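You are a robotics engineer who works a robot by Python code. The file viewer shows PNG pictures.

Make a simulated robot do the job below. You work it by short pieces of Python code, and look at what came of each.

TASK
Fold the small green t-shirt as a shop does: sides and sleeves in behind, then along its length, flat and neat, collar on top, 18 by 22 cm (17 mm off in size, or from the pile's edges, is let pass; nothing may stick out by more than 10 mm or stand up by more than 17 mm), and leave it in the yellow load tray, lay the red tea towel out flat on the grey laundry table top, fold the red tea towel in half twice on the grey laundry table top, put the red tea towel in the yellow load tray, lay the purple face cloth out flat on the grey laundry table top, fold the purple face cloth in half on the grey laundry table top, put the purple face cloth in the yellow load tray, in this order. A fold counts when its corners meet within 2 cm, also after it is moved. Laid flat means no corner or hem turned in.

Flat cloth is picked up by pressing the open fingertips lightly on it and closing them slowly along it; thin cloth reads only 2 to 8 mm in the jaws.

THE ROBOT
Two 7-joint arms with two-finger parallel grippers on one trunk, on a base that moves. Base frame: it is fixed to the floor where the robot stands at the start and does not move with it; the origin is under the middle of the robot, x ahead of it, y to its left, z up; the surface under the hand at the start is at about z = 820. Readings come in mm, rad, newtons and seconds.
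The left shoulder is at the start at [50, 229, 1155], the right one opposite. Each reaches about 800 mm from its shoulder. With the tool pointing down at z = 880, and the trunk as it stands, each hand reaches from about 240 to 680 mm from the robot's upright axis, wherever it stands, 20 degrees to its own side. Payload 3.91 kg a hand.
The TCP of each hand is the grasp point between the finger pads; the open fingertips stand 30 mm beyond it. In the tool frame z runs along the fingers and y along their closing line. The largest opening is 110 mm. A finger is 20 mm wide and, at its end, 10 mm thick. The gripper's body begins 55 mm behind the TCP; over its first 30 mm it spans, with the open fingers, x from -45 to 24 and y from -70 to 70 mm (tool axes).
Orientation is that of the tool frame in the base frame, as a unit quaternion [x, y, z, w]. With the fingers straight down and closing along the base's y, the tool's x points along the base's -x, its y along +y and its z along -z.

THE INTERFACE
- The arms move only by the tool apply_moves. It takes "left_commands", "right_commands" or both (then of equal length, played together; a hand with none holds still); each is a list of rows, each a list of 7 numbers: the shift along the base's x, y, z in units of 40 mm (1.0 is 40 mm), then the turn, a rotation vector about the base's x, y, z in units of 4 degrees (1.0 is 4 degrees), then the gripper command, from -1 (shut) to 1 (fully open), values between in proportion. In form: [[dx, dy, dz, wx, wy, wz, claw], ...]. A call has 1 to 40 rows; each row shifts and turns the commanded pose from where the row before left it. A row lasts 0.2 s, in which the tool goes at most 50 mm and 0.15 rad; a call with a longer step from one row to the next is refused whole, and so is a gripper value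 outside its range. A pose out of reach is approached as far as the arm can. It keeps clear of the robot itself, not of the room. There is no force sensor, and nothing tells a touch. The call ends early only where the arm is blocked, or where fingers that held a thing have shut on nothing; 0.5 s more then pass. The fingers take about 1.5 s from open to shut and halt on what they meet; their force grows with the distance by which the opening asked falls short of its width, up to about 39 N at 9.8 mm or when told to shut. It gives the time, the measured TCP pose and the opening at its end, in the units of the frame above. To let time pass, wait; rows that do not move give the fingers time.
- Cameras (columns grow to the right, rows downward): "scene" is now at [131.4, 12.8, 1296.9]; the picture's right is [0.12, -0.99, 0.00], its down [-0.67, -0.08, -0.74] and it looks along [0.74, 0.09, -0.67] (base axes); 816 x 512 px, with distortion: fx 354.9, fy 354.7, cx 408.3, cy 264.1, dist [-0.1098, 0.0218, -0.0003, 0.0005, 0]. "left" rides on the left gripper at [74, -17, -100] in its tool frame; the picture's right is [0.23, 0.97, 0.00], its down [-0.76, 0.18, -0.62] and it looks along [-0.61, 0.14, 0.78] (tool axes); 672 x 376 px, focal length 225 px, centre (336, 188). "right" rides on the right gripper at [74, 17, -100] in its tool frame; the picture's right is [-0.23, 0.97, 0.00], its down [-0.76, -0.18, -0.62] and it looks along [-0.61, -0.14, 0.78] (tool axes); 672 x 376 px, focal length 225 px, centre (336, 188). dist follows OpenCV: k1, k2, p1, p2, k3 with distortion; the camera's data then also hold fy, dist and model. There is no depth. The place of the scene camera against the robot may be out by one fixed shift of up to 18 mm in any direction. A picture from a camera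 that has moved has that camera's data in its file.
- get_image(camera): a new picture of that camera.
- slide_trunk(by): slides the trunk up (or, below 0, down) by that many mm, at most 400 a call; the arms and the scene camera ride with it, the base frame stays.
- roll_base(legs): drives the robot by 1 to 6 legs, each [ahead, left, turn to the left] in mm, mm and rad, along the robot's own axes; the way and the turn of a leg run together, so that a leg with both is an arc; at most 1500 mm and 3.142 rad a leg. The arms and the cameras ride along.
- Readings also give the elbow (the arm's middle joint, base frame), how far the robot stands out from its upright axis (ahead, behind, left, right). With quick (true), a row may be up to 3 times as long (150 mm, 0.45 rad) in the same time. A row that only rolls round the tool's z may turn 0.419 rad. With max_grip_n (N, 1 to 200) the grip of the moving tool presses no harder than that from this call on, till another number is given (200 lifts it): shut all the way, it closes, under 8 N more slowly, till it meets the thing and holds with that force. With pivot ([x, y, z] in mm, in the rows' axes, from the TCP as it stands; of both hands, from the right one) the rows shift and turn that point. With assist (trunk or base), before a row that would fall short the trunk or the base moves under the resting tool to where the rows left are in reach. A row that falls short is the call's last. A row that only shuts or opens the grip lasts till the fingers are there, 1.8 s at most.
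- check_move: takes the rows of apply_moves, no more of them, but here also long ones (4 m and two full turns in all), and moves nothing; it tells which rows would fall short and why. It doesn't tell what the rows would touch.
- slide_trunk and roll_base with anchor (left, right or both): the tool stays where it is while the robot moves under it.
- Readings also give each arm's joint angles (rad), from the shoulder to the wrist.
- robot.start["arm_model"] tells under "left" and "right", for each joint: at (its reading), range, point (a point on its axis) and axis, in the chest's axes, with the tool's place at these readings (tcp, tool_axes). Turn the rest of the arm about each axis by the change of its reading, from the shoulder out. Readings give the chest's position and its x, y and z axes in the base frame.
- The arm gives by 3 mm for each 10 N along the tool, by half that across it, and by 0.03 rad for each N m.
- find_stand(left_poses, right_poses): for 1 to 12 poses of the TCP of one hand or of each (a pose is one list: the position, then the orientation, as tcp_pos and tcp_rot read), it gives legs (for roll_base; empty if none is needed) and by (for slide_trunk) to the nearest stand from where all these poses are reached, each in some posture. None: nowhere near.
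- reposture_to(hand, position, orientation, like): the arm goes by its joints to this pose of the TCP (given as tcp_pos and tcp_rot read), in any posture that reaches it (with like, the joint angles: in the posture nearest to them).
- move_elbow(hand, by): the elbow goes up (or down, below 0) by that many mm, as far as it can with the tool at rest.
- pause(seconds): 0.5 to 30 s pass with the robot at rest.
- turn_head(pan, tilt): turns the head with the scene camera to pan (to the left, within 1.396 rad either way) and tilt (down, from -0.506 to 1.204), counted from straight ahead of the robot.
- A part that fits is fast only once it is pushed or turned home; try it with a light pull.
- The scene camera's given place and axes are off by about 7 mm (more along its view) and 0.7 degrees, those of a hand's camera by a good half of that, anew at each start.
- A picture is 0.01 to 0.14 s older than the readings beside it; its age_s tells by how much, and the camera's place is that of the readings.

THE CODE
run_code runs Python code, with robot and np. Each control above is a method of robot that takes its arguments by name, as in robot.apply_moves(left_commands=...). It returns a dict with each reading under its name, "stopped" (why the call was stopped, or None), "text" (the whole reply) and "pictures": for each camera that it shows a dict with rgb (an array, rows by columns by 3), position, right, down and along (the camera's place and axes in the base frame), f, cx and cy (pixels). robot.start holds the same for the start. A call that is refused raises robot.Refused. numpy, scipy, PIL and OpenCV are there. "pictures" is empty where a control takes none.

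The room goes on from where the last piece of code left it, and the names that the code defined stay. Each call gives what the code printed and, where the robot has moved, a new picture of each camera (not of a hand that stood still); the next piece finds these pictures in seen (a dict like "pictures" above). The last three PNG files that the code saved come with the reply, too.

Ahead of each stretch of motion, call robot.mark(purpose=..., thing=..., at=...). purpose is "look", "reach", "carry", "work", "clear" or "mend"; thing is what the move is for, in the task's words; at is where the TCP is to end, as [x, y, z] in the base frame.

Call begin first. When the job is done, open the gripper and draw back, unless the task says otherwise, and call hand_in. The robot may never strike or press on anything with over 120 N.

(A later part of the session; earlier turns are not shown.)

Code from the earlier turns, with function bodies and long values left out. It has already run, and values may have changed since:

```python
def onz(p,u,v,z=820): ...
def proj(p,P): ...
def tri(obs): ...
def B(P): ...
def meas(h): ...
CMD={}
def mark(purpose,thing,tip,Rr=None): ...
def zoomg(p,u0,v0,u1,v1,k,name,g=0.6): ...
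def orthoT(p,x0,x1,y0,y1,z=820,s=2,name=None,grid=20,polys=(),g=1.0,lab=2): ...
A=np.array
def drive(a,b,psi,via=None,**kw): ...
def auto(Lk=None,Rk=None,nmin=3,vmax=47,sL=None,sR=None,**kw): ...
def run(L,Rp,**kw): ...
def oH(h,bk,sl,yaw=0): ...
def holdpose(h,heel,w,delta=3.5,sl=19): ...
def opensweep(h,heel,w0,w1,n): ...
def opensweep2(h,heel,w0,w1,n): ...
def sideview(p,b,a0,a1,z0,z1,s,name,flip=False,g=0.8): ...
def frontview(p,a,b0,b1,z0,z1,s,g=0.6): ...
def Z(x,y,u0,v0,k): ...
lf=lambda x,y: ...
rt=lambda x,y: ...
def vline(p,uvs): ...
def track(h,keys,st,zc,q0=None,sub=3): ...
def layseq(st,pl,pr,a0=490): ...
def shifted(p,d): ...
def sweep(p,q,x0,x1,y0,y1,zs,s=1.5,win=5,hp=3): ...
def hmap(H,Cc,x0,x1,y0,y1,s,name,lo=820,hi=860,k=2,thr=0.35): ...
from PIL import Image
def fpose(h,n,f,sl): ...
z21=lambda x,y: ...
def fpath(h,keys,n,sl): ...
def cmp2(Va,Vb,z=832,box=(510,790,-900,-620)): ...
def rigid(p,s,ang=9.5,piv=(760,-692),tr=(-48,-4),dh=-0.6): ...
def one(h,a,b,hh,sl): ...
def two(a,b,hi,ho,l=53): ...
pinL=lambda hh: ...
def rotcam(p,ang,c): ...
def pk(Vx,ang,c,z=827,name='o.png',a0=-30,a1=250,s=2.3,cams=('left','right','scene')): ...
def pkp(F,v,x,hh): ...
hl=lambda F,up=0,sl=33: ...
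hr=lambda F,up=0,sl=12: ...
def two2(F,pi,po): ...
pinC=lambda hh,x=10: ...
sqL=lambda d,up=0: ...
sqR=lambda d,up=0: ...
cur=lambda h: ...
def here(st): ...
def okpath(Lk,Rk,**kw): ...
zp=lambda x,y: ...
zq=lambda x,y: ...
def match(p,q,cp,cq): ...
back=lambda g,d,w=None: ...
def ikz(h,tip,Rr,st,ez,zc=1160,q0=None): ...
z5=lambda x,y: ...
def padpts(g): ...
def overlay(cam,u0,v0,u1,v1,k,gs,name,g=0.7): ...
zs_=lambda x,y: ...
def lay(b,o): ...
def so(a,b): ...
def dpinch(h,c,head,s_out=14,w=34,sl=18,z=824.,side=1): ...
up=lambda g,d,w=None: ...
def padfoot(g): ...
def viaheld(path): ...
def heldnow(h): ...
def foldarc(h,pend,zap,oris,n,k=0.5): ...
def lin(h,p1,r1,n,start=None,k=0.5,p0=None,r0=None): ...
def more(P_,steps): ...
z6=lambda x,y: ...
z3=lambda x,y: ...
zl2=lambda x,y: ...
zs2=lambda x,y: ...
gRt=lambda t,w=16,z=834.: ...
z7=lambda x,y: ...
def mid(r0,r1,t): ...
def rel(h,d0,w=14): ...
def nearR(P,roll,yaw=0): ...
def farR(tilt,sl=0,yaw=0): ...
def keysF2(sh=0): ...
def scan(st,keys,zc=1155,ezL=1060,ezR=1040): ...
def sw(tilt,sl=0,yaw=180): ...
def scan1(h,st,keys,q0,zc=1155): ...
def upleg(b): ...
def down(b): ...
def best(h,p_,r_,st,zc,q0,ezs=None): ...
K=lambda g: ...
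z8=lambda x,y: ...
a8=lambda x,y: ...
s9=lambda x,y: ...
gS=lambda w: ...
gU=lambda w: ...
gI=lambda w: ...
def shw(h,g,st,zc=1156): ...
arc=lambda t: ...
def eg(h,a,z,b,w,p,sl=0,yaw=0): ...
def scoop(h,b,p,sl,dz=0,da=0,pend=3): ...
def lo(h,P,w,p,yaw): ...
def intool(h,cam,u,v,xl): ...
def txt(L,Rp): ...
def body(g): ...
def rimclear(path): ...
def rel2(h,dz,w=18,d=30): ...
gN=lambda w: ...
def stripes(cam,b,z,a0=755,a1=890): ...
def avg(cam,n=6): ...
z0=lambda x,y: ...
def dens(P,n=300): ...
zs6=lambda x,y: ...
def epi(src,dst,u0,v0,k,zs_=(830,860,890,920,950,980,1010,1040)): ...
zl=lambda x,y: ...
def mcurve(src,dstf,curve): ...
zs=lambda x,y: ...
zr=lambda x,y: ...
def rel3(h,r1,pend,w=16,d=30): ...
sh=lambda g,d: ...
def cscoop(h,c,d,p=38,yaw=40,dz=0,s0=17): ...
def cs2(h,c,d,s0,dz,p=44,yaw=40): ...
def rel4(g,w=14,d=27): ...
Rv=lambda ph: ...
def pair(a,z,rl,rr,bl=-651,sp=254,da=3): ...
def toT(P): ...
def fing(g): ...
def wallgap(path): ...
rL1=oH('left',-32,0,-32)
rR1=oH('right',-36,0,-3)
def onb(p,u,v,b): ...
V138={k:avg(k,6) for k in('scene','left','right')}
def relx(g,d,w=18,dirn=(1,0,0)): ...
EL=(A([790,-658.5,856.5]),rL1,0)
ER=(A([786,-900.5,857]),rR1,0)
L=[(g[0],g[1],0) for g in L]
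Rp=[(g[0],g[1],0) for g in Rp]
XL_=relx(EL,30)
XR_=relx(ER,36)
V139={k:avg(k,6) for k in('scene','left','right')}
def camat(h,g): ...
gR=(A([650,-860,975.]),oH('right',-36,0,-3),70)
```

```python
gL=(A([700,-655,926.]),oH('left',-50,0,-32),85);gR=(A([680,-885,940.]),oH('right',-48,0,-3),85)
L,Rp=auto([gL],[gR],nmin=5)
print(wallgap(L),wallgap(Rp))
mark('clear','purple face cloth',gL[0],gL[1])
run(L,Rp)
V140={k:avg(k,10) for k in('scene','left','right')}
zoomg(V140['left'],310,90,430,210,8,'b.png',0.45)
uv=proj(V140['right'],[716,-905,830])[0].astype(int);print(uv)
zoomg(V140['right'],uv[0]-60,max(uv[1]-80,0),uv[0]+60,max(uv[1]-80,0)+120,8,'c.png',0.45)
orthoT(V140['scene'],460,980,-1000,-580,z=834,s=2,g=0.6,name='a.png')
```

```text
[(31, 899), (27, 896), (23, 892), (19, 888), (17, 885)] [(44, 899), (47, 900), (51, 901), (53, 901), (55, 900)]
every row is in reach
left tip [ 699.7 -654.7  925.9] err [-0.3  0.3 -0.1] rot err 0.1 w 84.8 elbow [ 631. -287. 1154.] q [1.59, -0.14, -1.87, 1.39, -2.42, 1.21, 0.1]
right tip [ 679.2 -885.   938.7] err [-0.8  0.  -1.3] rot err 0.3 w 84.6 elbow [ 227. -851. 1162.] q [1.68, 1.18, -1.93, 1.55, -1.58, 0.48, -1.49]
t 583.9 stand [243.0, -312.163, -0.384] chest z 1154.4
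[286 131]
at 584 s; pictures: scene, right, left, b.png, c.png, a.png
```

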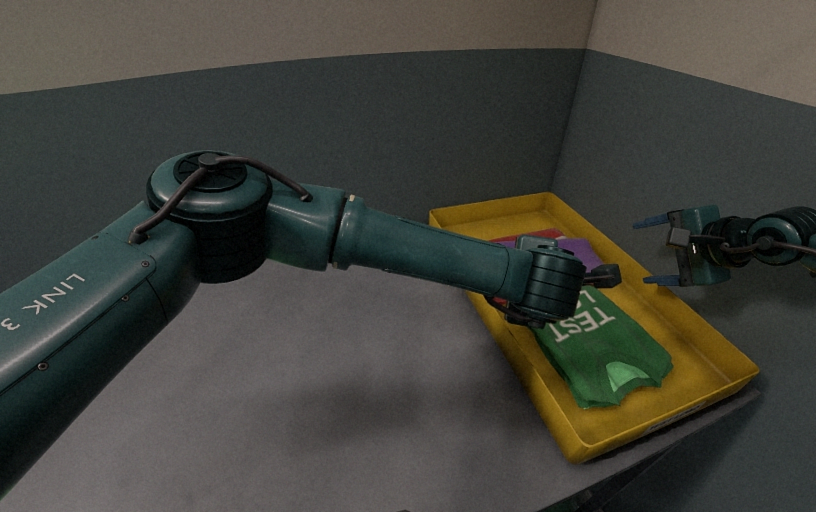

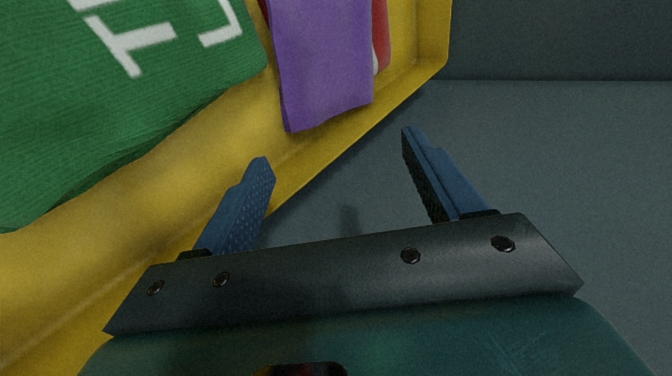

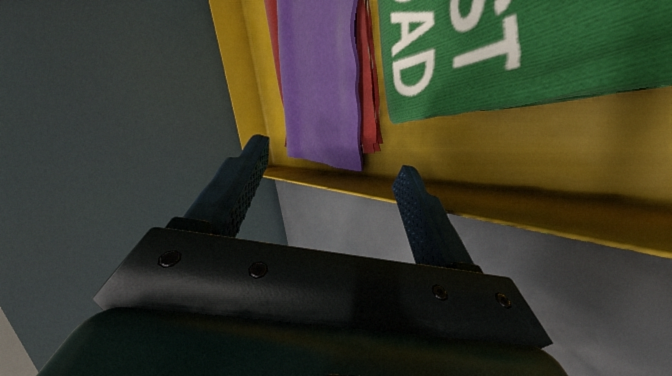

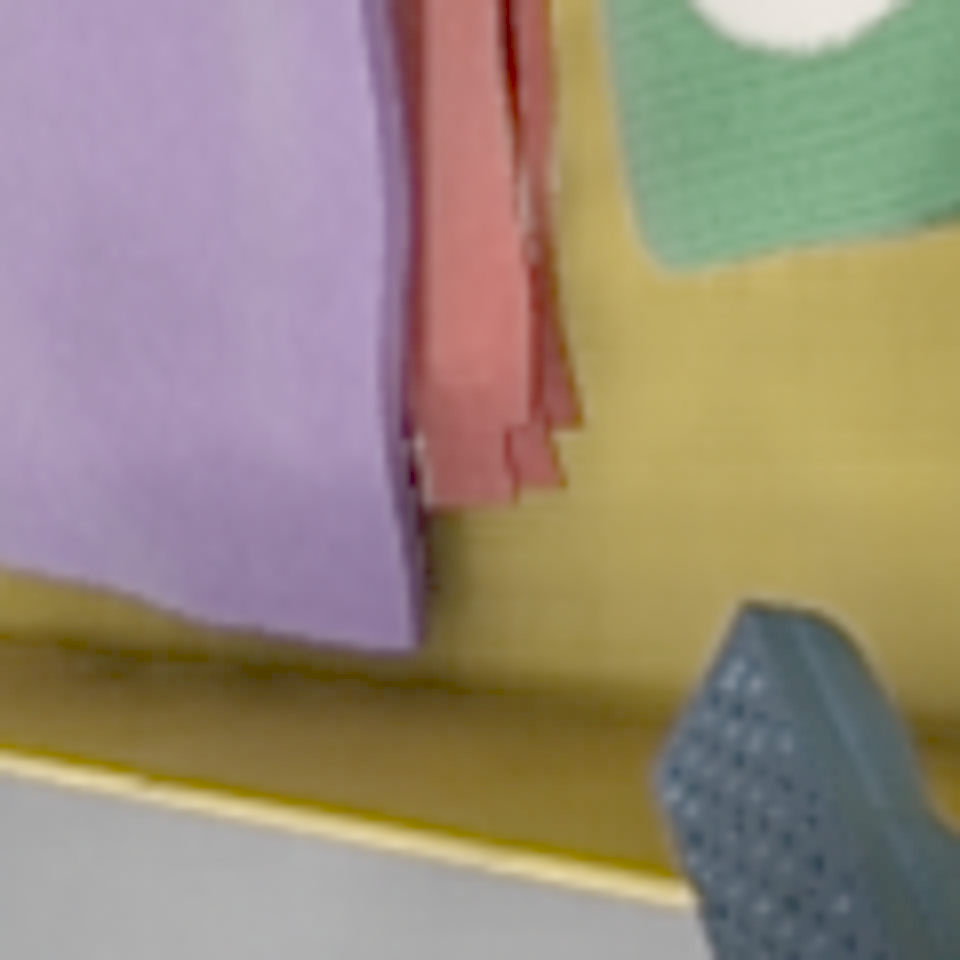

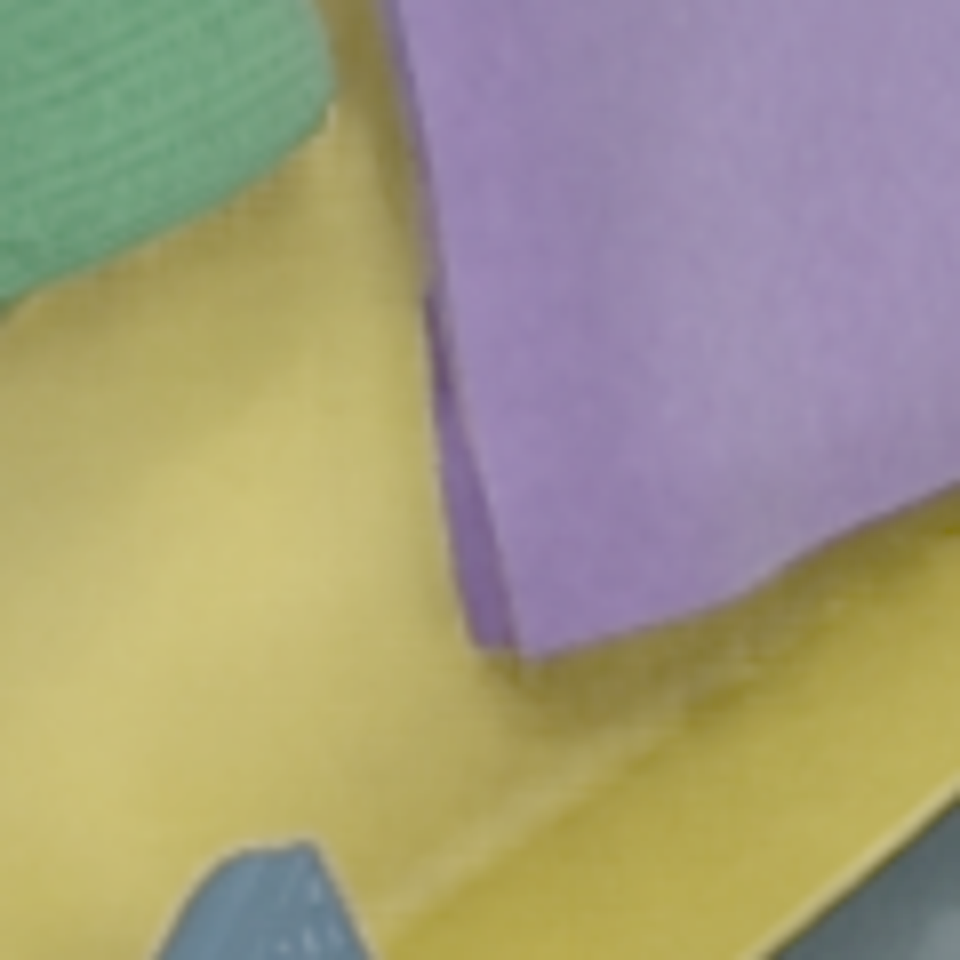

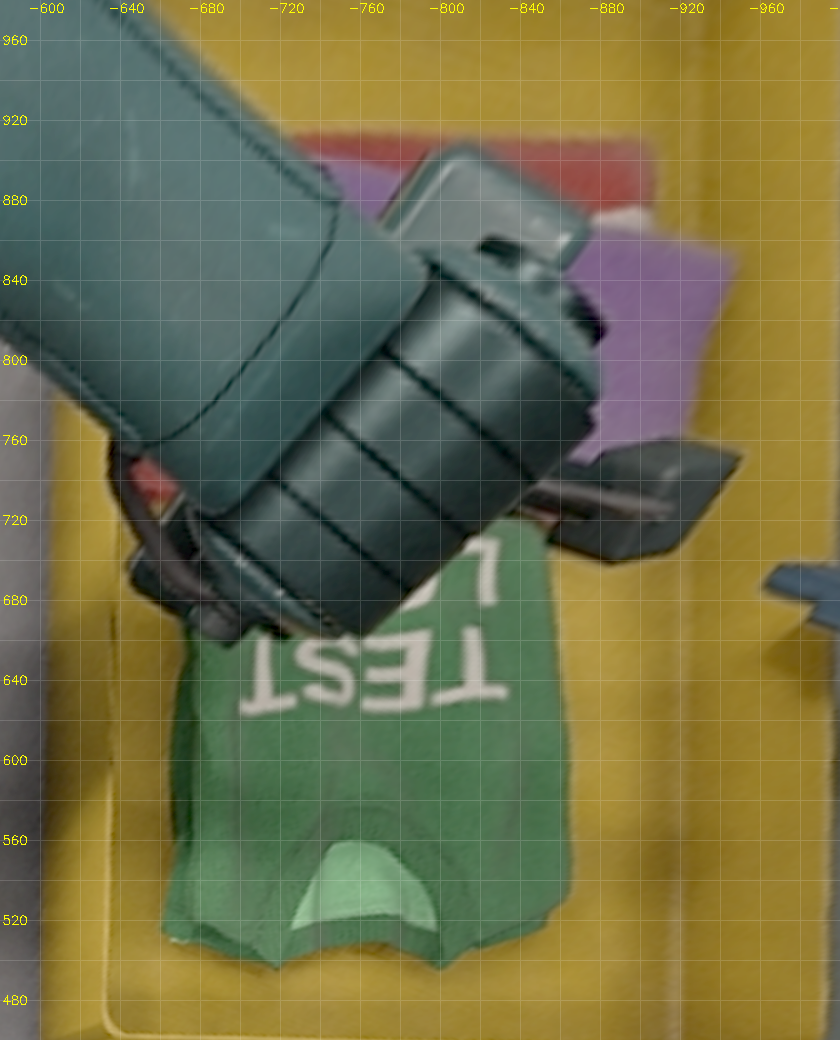

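```python
cl=avg('left',24)
im=cl['rgb'][130:180,345:385].astype(float)
im=np.array(Image.fromarray(im.astype(np.uint8)).resize((800,1000),Image.LANCZOS)).astype(float)
Image.fromarray(np.clip((im-10)/(115-10),0,1).__pow__(0.7).__mul__(255).astype(np.uint8)).save('b.png')
u0,v0=226,51
t=tri([(V139['right'],*Z(253,502,200,20,4)),(V140['right'],*Z(528,660,u0,v0,8))]);b_=tri([(V139['right'],*Z(234,493,200,20,4)),(V140['right'],*Z(475,648,u0,v0,8))])
print(t,b_,np.linalg.norm(t[0]-b_[0]))
# towel corners: V138 (4x at 200,60), V139 (4x at 200,20), V140 (8x at 310,90)
C=[]
for p138,p139,p140 in[((1008,300),(760,446),(530,422)),((1041,301),(783,443),(582,427)),((1015,352),(769,476),(566,487)),((976,371),(746,492),(517,501))]:
    X,e=tri([(V138['left'],*Z(*p138,200,60,4)),(V139['left'],*Z(*p139,200,20,4)),(V140['left'],*Z(*p140,310,90,8))]);C.append(X);print(X.round(1),e)
print(np.round([[np.linalg.norm(a-b) for a in C] for b in C],1))
```

```text
(array([ 715.7, -905.7,  837.8]), [array([0.1, 0.1]), array([-0. , -0.1])]) (array([ 714.7, -905.3,  827.9]), [array([-0.2, -0.4]), array([0.2, 0.3])]) 9.976118406499017
[ 742.9 -658.5  831.5] [array([0.3, 0.9]), array([-0.3, -0.5]), array([ 0.1, -0.1])]
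[ 739.7 -656.8  825. ] [array([0.1, 0.4]), array([-0.1, -0.1]), array([ 0. , -0.1])]
[ 744.2 -649.1  824. ] [array([-0.5,  0.5]), array([0.4, 0. ]), array([-0.1, -0.3])]
[ 748.7 -647.7  828.9] [array([-0.1,  0.7]), array([ 0.1, -0.6]), array([-0. ,  0.1])]
[[ 0.   7.4 12.1 12.5]
 [ 7.4  0.   9.  13.4]
 [12.1  9.   0.   6.8]
 [12.5 13.4  6.8  0. ]]
at 584 s; pictures: b.png
```

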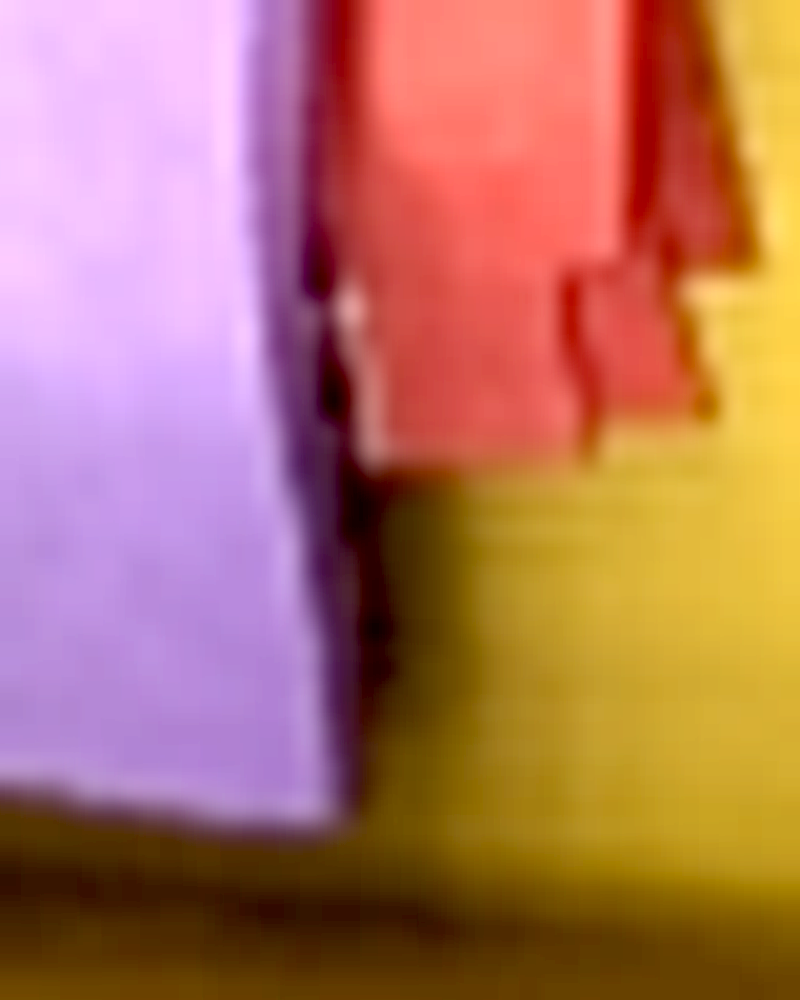

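```python
tp,e=tri([(V139['left'],*Z(694,586,200,20,4)),(V140['left'],*Z(345,828,345,130,20))]);print(tp,e)
for uv in[(385,700),(380,735),(385,670)]:
    print([ (onz(V140['left'],*Z(*uv,345,130,20),z=z).round(0).tolist(),round(float(np.linalg.norm(onz(V140['left'],*Z(*uv,345,130,20),z=z)-tp)),1)) for z in(823,826,829)])
print('floor', [onz(V140['left'],*Z(x,y,310,90,8),z=822).round() for x,y in[(430,688),(100,650)]])
c=avg('left',30)
r=c['rgb'][146:176,356:372].astype(int)
np.set_printoptions(linewidth=220)
print((r[...,2]-r[...,1]))
```

```text
[ 762.8 -627.5  836.7] [array([ 0.1, -0.6]), array([-0.2,  0.5])]
[([771.0, -632.0, 823.0], 16.8), ([768.0, -633.0, 826.0], 13.3), ([766.0, -634.0, 829.0], 10.3)]
[([772.0, -630.0, 823.0], 16.6), ([769.0, -631.0, 826.0], 12.9), ([766.0, -632.0, 829.0], 9.4)]
[([771.0, -634.0, 823.0], 17.3), ([768.0, -635.0, 826.0], 14.0), ([765.0, -636.0, 829.0], 11.4)]
floor [array([ 775., -619.,  822.]), array([ 858., -621.,  822.])]
[[ 46  40  30  22  14   6   0  -2  -3  -3  -3  -2  -3  -2  -3  -3]
 [ 46  41  31  21  13   6   0  -2  -3  -3  -2  -2  -2  -3  -3  -3]
 [ 46  41  32  22  13   6   1  -2  -3  -2  -3  -3  -2  -3  -3  -3]
 [ 44  41  33  23  14   4   1  -2  -3  -3  -3  -3  -3  -3  -3  -3]
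 [ 44  42  34  24  14   7   1  -2  -3  -2  -2  -3  -3  -3  -3  -3]
 [ 44  41  35  24  14   7   2  -2  -3  -4  -4  -4  -5  -4  -5  -6]
 [ 43  41  36  25  15   8   3  -1  -3  -5  -7  -8 -10 -11 -13 -13]
 [ 43  41  36  26  15   8   3  -2  -4  -8 -12 -15 -19 -22 -24 -26]
 [ 42  41  38  29  17   8   3  -1  -7 -11 -16 -21 -26 -30 -34 -37]
 [ 42  42  39  31  19   9   3  -2  -8 -13 -18 -23 -29 -34 -38 -42]
 [ 42  42  40  33  20  10   3  -3  -9 -14 -18 -24 -29 -34 -39 -43]
 [ 41  42  41  33  22  10   3  -4  -9 -14 -18 -22 -29 -35 -39 -41]
 [ 42  42  41  35  23  11   3  -3  -9 -13 -18 -22 -28 -34 -39 -42]
 [ 41  42  41  36  25  12   3  -3  -9 -13 -18 -23 -29 -35 -39 -42]
 [ 42  42  41  37  27  15   5  -2  -8 -13 -18 -22 -28 -33 -38 -42]
 [ 41  41  40  38  29  17   6  -1  -7 -12 -17 -21 -27 -32 -37 -41]
 [ 40  40  40  38  31  18   7  -1  -7 -13 -17 -22 -27 -31 -35 -38]
 [ 41  41  41  39  31  19   7  -1  -8 -13 -18 -21 -26 -30 -35 -37]
 [ 41  40  40  39  32  19   6  -3  -9 -14 -18 -22 -26 -30 -34 -37]
 [ 40  40  40  38  33  20   6  -4 -10 -16 -19 -23 -27 -30 -34 -37]
 [ 40  39  40  39  33  21   7  -5 -13 -17 -21 -25 -28 -32 -35 -37]
 [ 40  40  39  39  34  22   7  -5 -14 -19 -22 -25 -29 -32 -35 -36]
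 [ 39  39  39  39  34  23   9  -6 -15 -20 -24 -27 -30 -32 -34 -37]
 [ 36  37  37  37  33  22   6  -7 -18 -22 -25 -27 -30 -32 -34 -36]
 [ 25  27  27  27  24  14   1 -12 -20 -23 -25 -28 -30 -33 -34 -36]
 [  7   9  10  11   8   1  -9 -16 -21 -23 -25 -27 -30 -32 -34 -35]
 [ -8  -7  -7  -7  -8 -11 -15 -18 -20 -21 -23 -26 -28 -30 -32 -33]
 [-14 -13 -14 -14 -14 -15 -16 -17 -18 -20 -20 -22 -25 -27 -29 -30]
 [-13 -13 -14 -14 -14 -14 -15 -15 -15 -16 -17 -20 -22 -23 -25 -26]
 [-13 -12 -11 -11 -12 -12 -12 -13 -13 -14 -15 -17 -18 -20 -21 -22]]
at 584 s; pictures: none, as the robot has not moved
```

```python
V139_=V139;V139=V140   # camat uses the latest picture as reference
res=[]
for tip,p,y in[((580,-700,965),75,-55),((570,-710,965),80,-60),((560,-700,970),80,-55),((590,-690,960),75,-45),((600,-680,960),75,-40),((600,-700,965),85,-50)]:
    g=(A(tip,float),oH('left',-p,0,y),100);c=camat('left',g);P=c['position'];d=A([763,-629,832])-P
    Lx=auto([g],None,nmin=6)[0]
    print(tip,p,y,P.round(),'el %.0f dist %.0f'%(np.degrees(np.arctan2(-d[2],np.hypot(d[0],d[1]))),np.linalg.norm(d)),proj(c,[763,-629,832]).round(),'gap',min(w[0] for w in wallgap(Lx)),'zmin',int(min(body(x)[:,2].min() for x in Lx)),txt(Lx,None)[:90])
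V139=V139_
for g in[(A([640,-880,1010.]),oH('right',-35,0,-3),100),(A([620,-890,1020.]),oH('right',-25,0,-10),100)]:
    print(txt(None,auto(None,[g],nmin=6)[1]))
```

```text
(580, -700, 965) 75 -55 [ 451. -651. 1014.] el 30 dist 362 [[382. 255.]] gap 22 zmin 919 every row is in reach
(570, -710, 965) 80 -60 [ 444. -647. 1003.] el 28 dist 363 [[388. 280.]] gap 21 zmin 910 left hand would fall short: row 6, 7 (row 6: joint 2, 5 at its end (1 is at the shoulder);
(560, -700, 970) 80 -55 [ 429. -648. 1008.] el 28 dist 378 [[384. 261.]] gap 22 zmin 915 left hand would fall short: row 6 (row 6: joint 2, 5 at its end (1 is at the shoulder); sh
(590, -690, 960) 75 -45 [ 454. -664. 1009.] el 30 dist 357 [[377. 227.]] gap 21 zmin 914 every row is in reach
(600, -680, 960) 75 -40 [ 463. -666. 1009.] el 30 dist 350 [[378. 212.]] gap 20 zmin 914 every row is in reach
(600, -700, 965) 85 -50 [ 463. -657.  993.] el 28 dist 342 [[397. 259.]] gap 21 zmin 902 left hand would fall short: row 6, 7 (row 6: joint 2, 5 at its end (1 is at the shoulder);
every row is in reach
every row is in reach
at 584 s; pictures: scene
```

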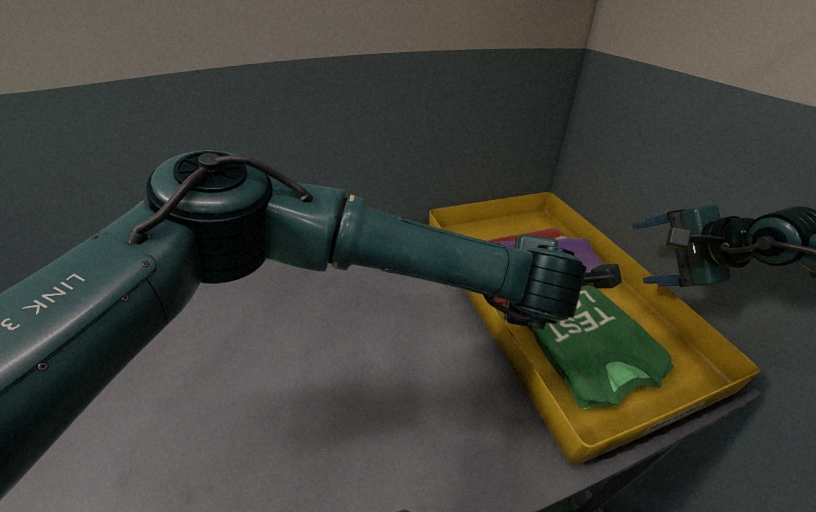

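```python
gL=(A([600,-678,962.]),oH('left',-75,0,-39),110);gR=(A([640,-880,1010.]),oH('right',-38,0,-3),110)
L,Rp=auto([gL],[gR],nmin=7)
print(wallgap(L),wallgap(Rp))
mark('clear','purple face cloth',gL[0],gL[1])
run(L,Rp)
V141={k:avg(k,24) for k in('scene','left','right')}
uv=proj(V141['left'],[763,-629,832])[0].astype(int);print(uv)
u0,v0=uv[0]-22,uv[1]-35
im=np.array(Image.fromarray(V141['left']['rgb'][v0:v0+50,u0:u0+44]).resize((880,1000),Image.LANCZOS)).astype(float)
Image.fromarray((np.clip((im-5)/(115-5),0,1)**0.6*255).astype(np.uint8)).save('b.png')
zoomg(V141['left'],300,0,460,240,4,'c.png',0.45)
orthoT(V141['scene'],420,1020,-1000,-580,z=834,s=1.8,g=0.6,name='a.png')
```

```text
[(19, 886), (22, 888), (25, 890), (29, 893), (31, 895), (32, 897), (32, 898)] [(59, 907), (65, 916), (74, 928), (84, 941), (95, 953), (104, 963), (110, 969)]
every row is in reach
left tip [ 599.4 -678.   961.6] err [-0.6  0.  -0.4] rot err 0.3 w 107.7 elbow [ 595. -332. 1158.] q [1.61, -0.34, -2.05, 1.6, -2.86, 1.49, 0.49]
right tip [ 638.8 -879.8 1009.1] err [-1.2  0.2 -0.9] rot err 0.2 w 107.5 elbow [ 203. -850. 1184.] q [1.86, 1.24, -1.86, 1.62, -1.51, 0.89, -1.52]
t 585.8 stand [243.0, -312.163, -0.384] chest z 1155.9
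[378 208]
at 586 s; pictures: scene, right, left, b.png, c.png, a.png
```

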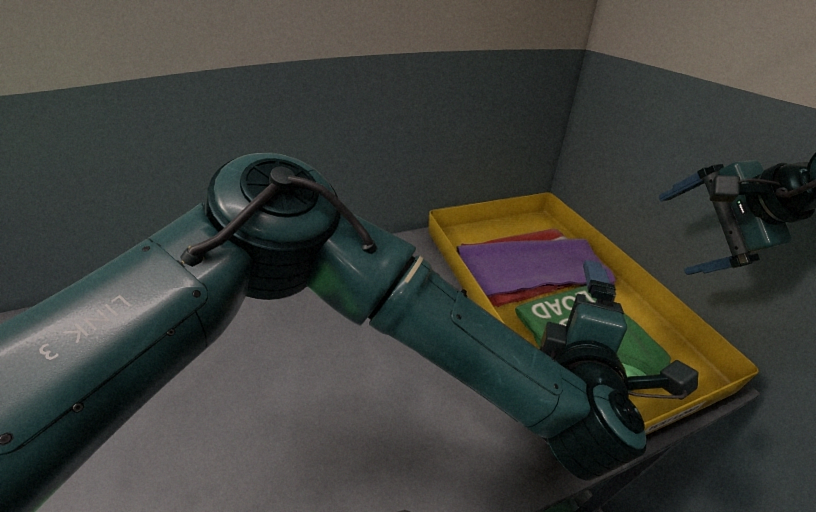

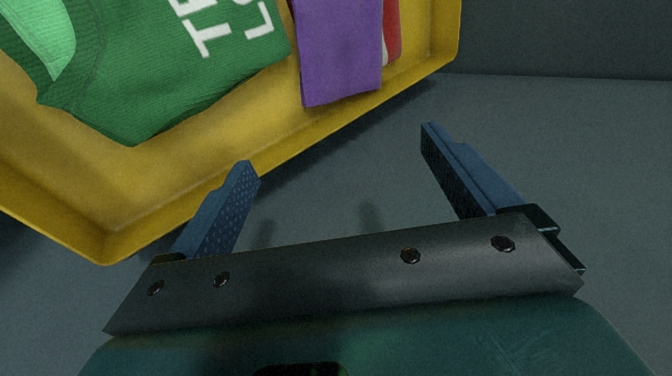

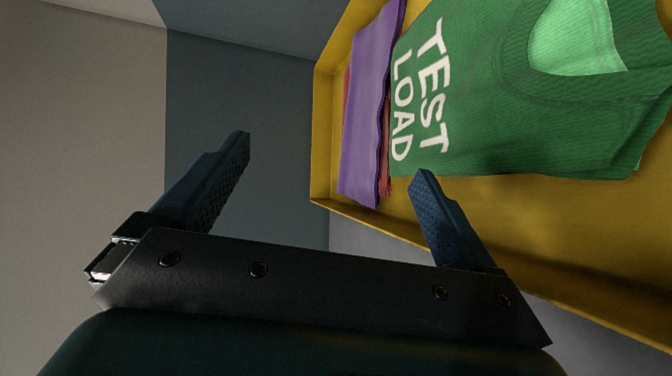

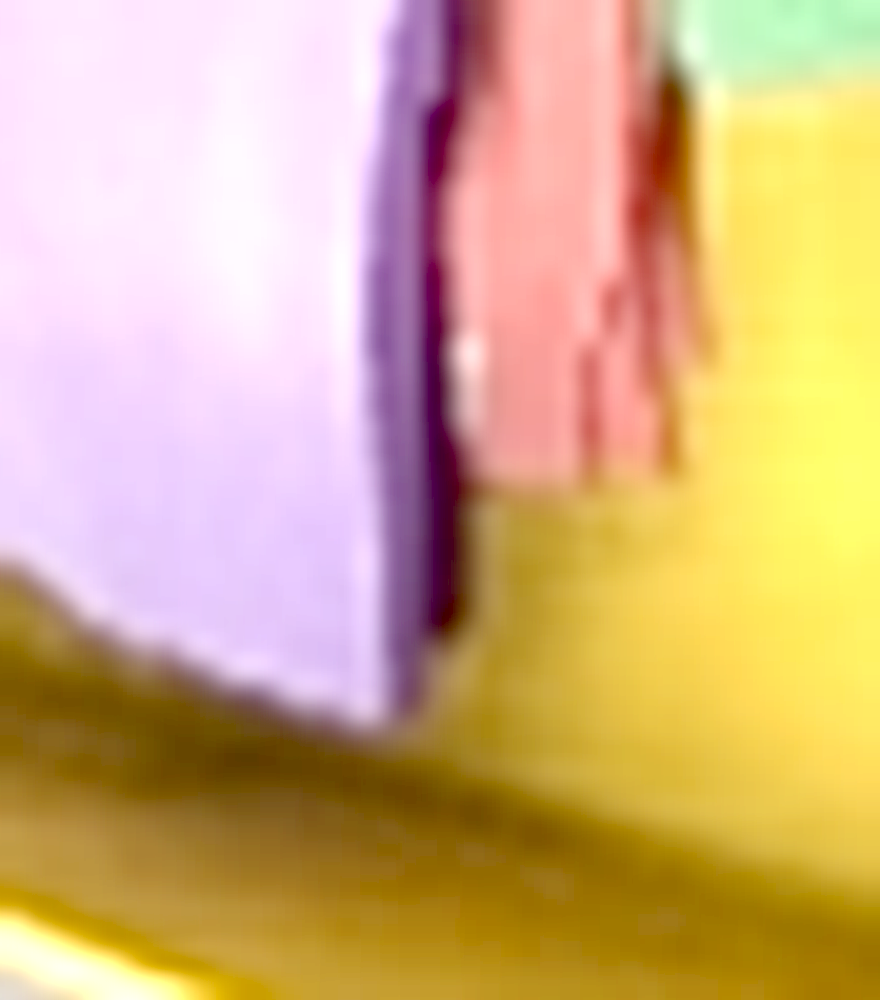

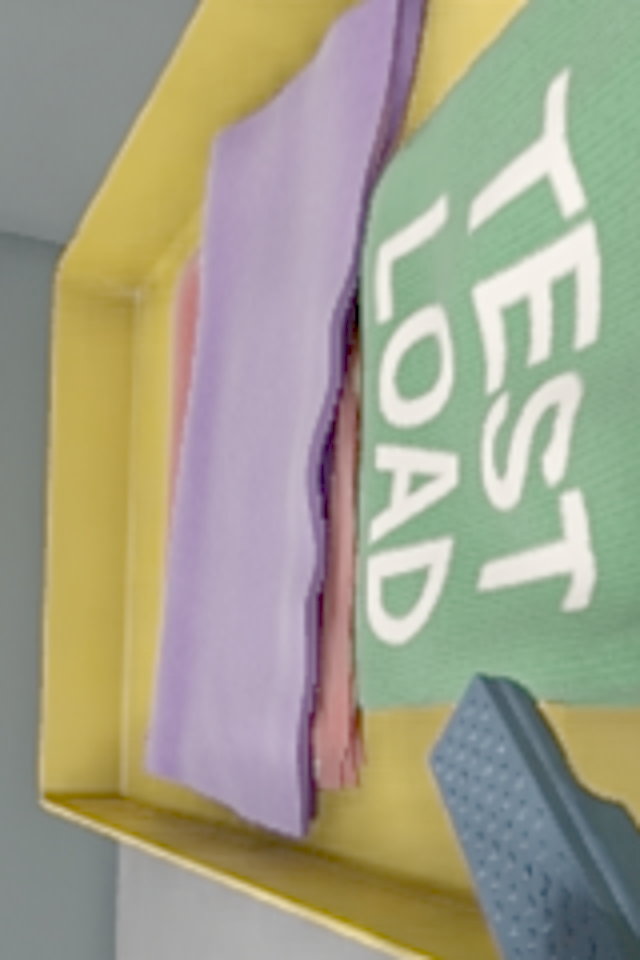

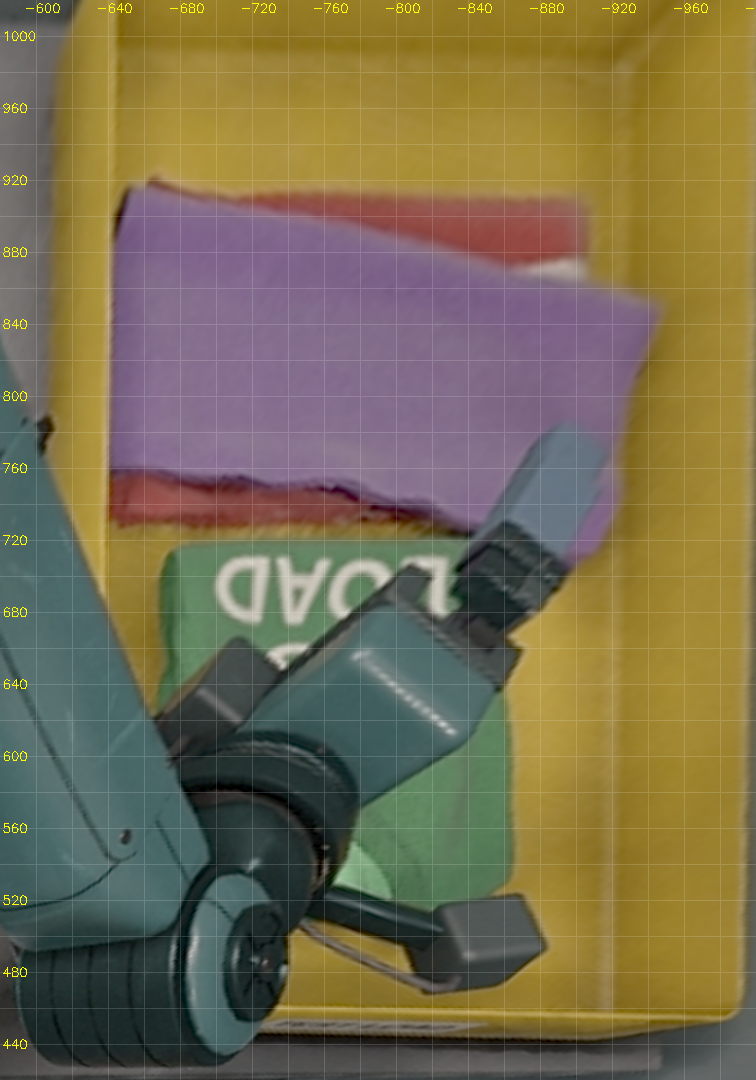

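```python
bt,e=tri([(V141['left'],*Z(445,635,u0,v0,20)),(V140['left'],*Z(375,700,345,130,20))]);tp2,e2=tri([(V141['left'],*Z(405,722,u0,v0,20)),(V140['left'],*Z(338,828,345,130,20))])
print(bt,e,tp2,e2,np.linalg.norm(bt-tp2))
gL=(A([640,-480,1030.]),oH('left',-50,0,-39),110)
L,_=auto([up(sh(CMD['left'],(5,40,0)),35),gL],None,nmin=8)
print(wallgap(L))
mark('clear','purple face cloth',gL[0],gL[1])
run(L,None)
V142={k:avg(k,10) for k in('scene','left','right')}
orthoT(V142['scene'],420,1020,-1000,-580,z=834,s=1.8,g=0.6,name='a.png')
```

```text
[ 759.7 -635.6  836. ] [array([-0. ,  0.1]), array([ 0. , -0.2])] [ 761.3 -628.8  838.3] [array([-0.1,  0.2]), array([ 0. , -0.2])] 7.34683410028025
[(44, 914), (61, 933), (74, 945), (95, 957), (122, 967), (149, 973), (171, 978), (184, 980)]
every row is in reach
left tip [ 639.3 -479.7 1029.8] err [-0.7  0.3 -0.2] rot err 0.2 w 107.7 elbow [ 671. -131. 1245.] q [1.89, 0.38, -1.78, 2.28, -2.29, 1.39, 0.19]
right tip [ 638.8 -879.8 1008.7] err [-1.2  0.2 -1.3] rot err 0.2 w 107.5 elbow [ 204. -851. 1185.] q [1.86, 1.24, -1.86, 1.62, -1.51, 0.89, -1.52]
t 587.8 stand [243.0, -312.163, -0.384] chest z 1156.9
at 588 s; pictures: scene, left, a.png
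```

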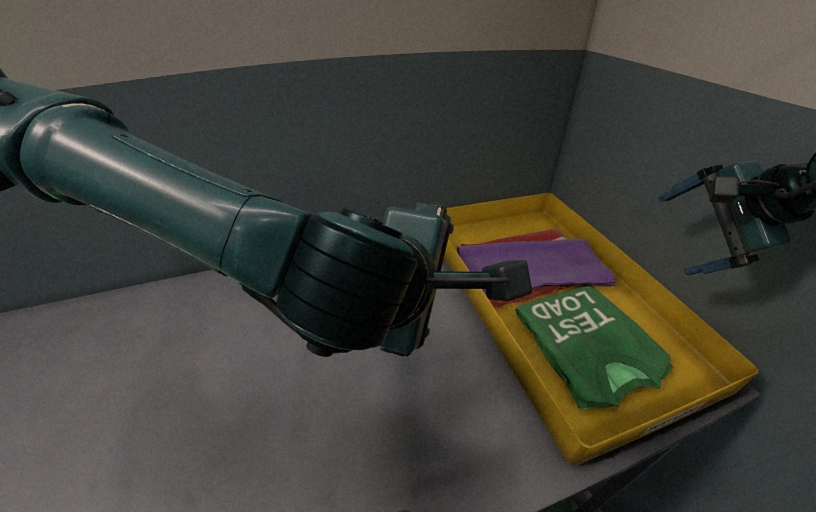

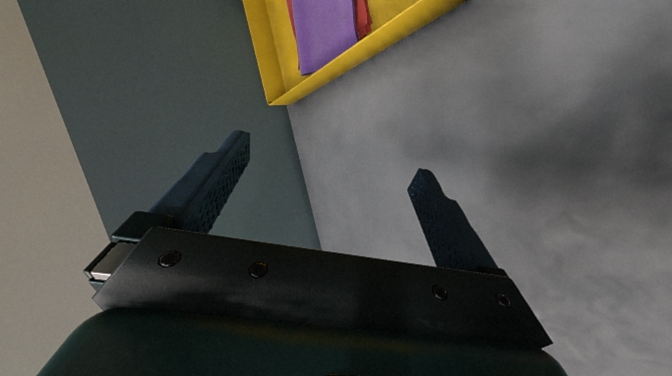

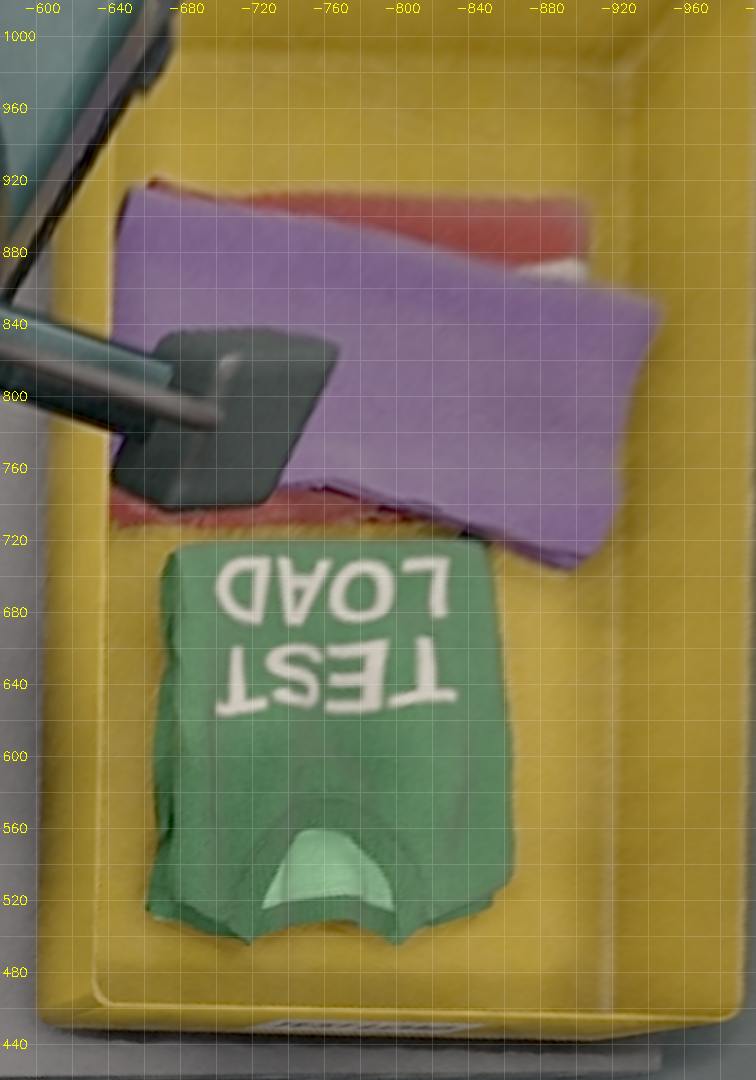

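Request:
hand_in()

```text
Handed in.
```

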